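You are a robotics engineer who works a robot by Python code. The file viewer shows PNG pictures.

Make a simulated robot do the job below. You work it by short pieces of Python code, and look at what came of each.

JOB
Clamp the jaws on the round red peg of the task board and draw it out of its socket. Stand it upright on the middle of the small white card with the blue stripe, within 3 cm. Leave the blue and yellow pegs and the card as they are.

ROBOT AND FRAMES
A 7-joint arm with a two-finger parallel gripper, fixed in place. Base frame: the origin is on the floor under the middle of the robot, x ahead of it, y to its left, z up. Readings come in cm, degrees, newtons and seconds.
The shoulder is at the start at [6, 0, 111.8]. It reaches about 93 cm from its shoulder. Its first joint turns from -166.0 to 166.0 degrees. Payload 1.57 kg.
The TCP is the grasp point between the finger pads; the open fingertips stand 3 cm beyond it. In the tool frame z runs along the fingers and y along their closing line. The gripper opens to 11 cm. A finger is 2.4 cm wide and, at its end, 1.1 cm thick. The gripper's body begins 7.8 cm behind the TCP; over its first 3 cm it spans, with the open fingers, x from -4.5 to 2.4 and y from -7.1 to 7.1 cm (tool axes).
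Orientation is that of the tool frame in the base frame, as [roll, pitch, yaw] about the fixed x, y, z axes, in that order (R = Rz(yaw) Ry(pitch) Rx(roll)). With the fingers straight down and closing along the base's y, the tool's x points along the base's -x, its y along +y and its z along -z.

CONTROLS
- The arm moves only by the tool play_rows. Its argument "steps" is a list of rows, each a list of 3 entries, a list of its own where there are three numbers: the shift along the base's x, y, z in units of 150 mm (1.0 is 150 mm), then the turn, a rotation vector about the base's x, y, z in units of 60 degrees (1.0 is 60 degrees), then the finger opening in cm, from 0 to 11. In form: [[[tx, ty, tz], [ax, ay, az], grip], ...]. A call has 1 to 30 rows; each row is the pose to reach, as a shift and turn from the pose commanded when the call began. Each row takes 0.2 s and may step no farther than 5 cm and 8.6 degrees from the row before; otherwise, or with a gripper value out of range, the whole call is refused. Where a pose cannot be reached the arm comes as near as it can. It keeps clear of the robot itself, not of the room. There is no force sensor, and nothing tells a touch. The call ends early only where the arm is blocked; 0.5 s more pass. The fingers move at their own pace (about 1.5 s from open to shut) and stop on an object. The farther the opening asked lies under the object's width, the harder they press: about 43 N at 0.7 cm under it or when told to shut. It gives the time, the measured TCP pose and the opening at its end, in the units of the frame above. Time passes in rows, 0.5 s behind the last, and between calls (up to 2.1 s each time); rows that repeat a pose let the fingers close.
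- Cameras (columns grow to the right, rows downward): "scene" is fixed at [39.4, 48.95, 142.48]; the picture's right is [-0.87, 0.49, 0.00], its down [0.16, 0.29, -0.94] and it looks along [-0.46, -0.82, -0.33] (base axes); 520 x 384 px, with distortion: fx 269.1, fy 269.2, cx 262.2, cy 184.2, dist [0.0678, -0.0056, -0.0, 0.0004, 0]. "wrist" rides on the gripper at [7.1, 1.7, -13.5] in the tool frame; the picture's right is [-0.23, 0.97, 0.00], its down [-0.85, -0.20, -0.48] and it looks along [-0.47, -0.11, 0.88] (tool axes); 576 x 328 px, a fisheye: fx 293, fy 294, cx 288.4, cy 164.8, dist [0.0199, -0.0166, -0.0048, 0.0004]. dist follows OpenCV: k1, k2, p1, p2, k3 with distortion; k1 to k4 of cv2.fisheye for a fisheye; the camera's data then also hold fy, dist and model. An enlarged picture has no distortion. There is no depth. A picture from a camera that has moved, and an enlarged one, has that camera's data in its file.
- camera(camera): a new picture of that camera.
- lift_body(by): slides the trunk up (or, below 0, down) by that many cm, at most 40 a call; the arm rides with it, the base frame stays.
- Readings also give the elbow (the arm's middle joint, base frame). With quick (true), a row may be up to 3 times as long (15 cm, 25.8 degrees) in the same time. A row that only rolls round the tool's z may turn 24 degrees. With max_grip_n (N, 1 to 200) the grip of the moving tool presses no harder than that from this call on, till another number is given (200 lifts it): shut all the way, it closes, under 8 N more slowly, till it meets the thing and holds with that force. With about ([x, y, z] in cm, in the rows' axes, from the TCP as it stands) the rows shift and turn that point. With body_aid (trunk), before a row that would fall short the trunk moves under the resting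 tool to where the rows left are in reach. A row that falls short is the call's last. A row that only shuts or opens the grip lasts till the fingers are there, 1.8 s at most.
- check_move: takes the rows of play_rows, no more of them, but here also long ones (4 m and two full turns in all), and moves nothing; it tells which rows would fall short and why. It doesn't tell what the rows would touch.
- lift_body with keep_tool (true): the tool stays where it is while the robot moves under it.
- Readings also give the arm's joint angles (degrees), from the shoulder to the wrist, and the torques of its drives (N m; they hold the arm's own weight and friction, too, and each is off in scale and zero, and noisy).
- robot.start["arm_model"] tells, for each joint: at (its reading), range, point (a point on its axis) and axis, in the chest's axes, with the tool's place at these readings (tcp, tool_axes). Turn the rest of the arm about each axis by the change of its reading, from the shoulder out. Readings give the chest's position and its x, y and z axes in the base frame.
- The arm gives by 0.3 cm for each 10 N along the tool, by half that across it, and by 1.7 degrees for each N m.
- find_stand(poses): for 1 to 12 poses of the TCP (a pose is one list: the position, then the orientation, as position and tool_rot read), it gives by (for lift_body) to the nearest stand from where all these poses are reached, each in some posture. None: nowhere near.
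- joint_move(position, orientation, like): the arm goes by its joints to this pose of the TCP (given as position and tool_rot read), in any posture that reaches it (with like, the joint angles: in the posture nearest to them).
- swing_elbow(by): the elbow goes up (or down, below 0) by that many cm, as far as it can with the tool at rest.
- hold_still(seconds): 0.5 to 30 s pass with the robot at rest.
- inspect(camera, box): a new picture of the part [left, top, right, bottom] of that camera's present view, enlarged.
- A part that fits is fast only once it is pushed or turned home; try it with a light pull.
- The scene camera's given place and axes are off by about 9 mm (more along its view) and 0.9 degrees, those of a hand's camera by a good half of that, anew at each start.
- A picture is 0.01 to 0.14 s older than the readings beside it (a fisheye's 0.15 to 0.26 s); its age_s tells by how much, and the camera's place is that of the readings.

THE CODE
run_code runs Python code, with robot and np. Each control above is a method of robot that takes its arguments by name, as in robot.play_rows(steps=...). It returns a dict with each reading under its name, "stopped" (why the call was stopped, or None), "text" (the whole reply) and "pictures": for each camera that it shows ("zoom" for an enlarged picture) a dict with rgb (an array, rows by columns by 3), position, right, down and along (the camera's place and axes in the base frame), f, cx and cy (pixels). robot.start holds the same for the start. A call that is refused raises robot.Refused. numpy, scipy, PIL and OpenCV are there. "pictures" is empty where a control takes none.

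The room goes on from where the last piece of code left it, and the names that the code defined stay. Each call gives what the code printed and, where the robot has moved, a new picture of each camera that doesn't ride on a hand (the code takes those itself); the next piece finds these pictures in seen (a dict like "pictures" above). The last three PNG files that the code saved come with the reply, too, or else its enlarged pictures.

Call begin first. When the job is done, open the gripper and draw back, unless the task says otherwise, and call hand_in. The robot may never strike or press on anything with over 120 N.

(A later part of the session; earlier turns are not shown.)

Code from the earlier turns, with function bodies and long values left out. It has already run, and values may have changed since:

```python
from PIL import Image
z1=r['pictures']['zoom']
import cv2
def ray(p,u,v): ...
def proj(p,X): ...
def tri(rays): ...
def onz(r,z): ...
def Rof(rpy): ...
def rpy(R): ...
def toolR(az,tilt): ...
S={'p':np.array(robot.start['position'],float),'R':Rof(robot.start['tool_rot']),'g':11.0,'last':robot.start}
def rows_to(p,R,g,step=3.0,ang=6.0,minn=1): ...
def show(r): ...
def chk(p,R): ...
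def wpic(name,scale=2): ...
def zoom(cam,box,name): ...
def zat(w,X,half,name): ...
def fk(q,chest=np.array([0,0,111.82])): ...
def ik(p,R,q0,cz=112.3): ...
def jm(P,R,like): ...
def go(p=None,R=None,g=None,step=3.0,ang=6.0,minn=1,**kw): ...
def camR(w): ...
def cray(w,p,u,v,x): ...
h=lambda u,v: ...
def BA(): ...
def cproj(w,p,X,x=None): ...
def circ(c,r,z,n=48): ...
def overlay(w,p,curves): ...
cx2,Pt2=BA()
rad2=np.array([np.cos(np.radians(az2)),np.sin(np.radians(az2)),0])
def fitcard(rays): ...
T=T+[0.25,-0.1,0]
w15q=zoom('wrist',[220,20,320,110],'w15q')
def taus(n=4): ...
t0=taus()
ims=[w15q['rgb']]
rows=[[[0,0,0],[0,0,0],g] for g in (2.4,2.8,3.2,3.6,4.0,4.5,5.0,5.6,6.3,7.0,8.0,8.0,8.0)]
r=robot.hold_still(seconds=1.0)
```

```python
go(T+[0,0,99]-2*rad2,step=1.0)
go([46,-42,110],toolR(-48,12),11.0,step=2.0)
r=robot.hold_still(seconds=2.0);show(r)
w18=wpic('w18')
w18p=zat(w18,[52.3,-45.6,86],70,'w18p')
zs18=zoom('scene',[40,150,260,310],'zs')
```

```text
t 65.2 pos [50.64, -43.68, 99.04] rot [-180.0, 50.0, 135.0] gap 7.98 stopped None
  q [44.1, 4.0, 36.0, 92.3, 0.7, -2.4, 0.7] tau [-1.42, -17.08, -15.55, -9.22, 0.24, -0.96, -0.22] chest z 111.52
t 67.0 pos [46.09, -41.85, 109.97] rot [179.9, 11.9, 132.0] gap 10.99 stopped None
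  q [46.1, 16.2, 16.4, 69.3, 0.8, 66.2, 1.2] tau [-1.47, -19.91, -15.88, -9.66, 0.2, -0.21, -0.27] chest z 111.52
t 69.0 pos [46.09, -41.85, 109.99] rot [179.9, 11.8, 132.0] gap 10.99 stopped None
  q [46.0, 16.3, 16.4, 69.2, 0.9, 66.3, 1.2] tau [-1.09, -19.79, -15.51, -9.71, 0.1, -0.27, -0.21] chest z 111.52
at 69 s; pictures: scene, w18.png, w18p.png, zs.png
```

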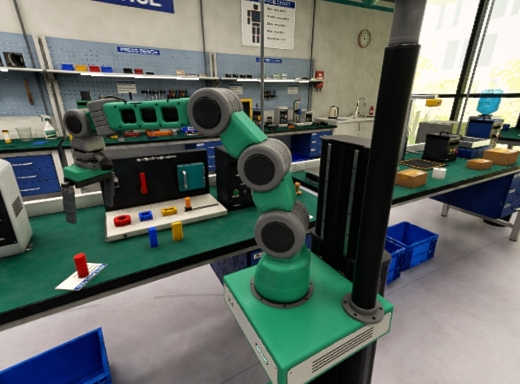

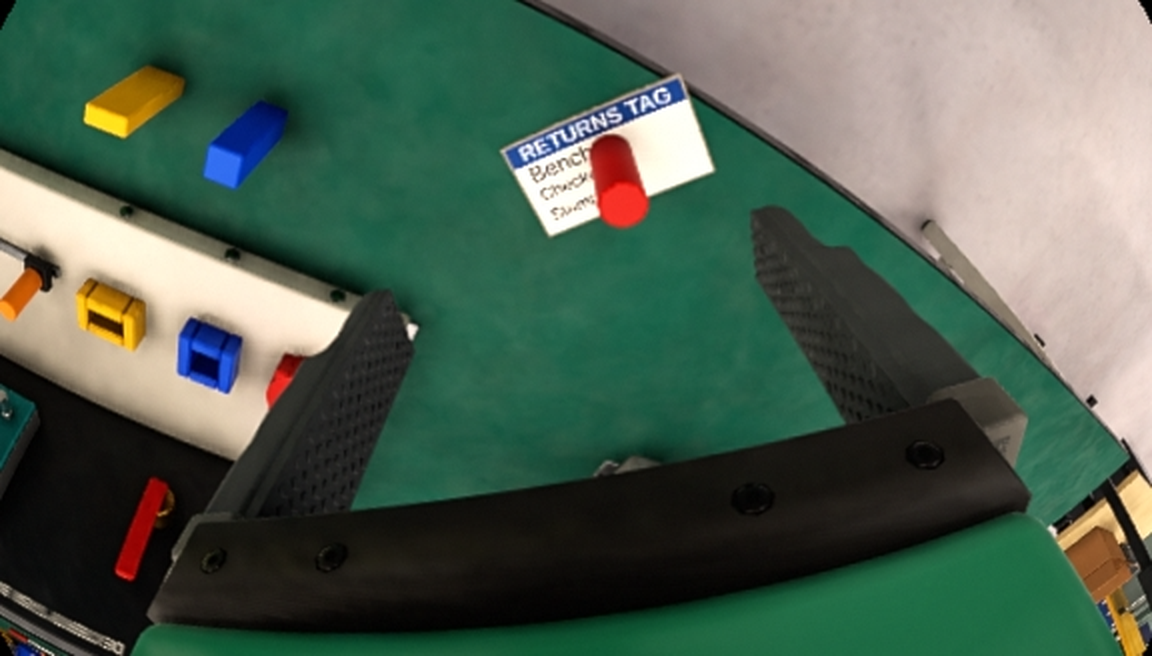

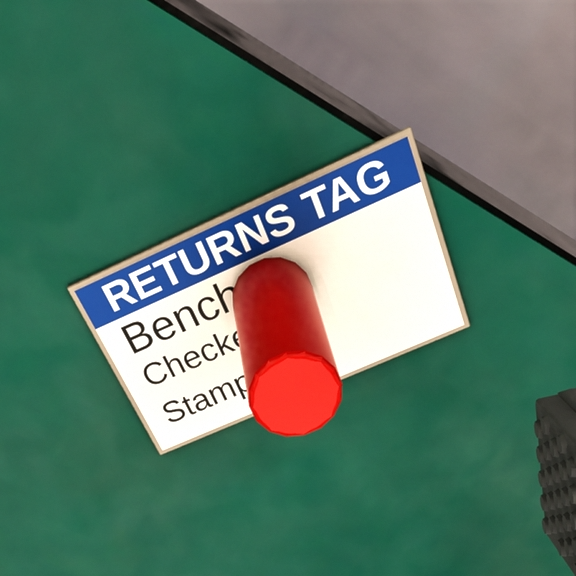

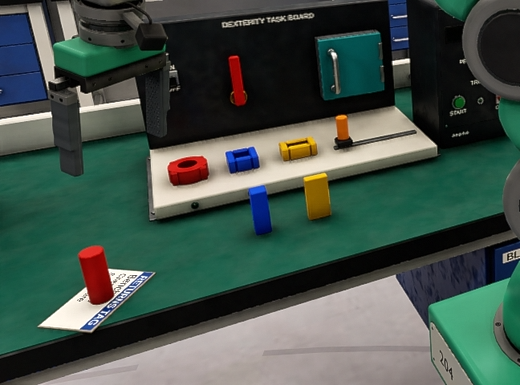

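```python
c,e=fitcard([cray(w18,w18p,u,v,cx2) for u,v in ((67,287),(161,455),(470,326),(411,128))]);print('card',c,e)
top=onz(cray(w18,w18p,296,393,cx2),c[2]+8);print('top offset',top[:2]-c[:2])
foot=onz(cray(w18,w18p,274,291,cx2),c[2]);print('foot offset',foot[:2]-c[:2])
a=robot.inspect(camera='scene',box=[30,200,190,320])['pictures']['zoom']
Image.fromarray(np.hstack([z1['rgb'],a['rgb'],cv2.absdiff(z1['rgb'],a['rgb'])])).save('cmp.png')
```

```text
card [ 52.34 -45.74  84.57  53.41] 0.021886539236099622
top offset [-0.5   0.59]
foot offset [-0.31  0.53]
at 69 s; pictures: cmp.png
```

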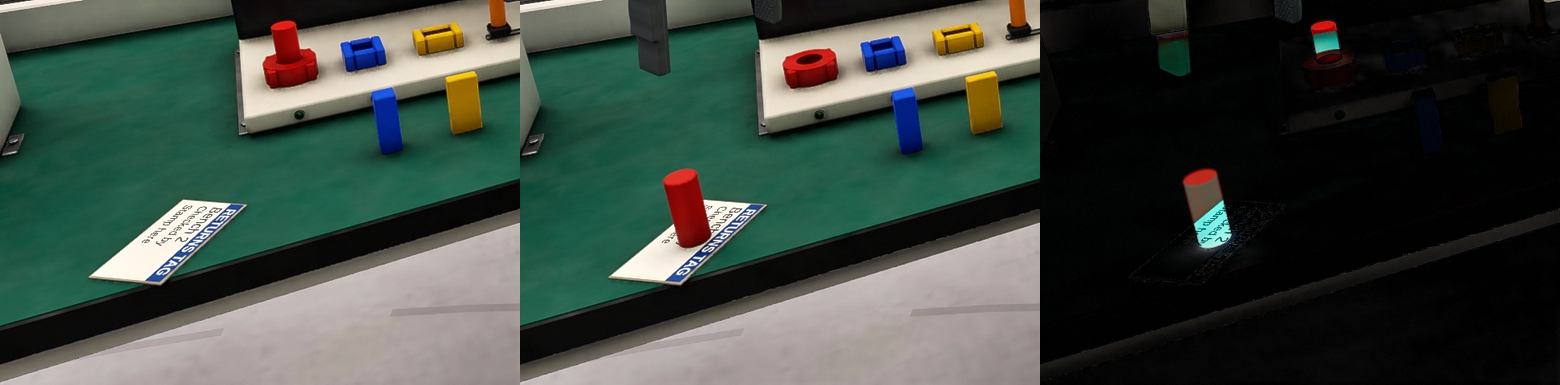

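Request:
hand_in()

```text
Handed in.
```

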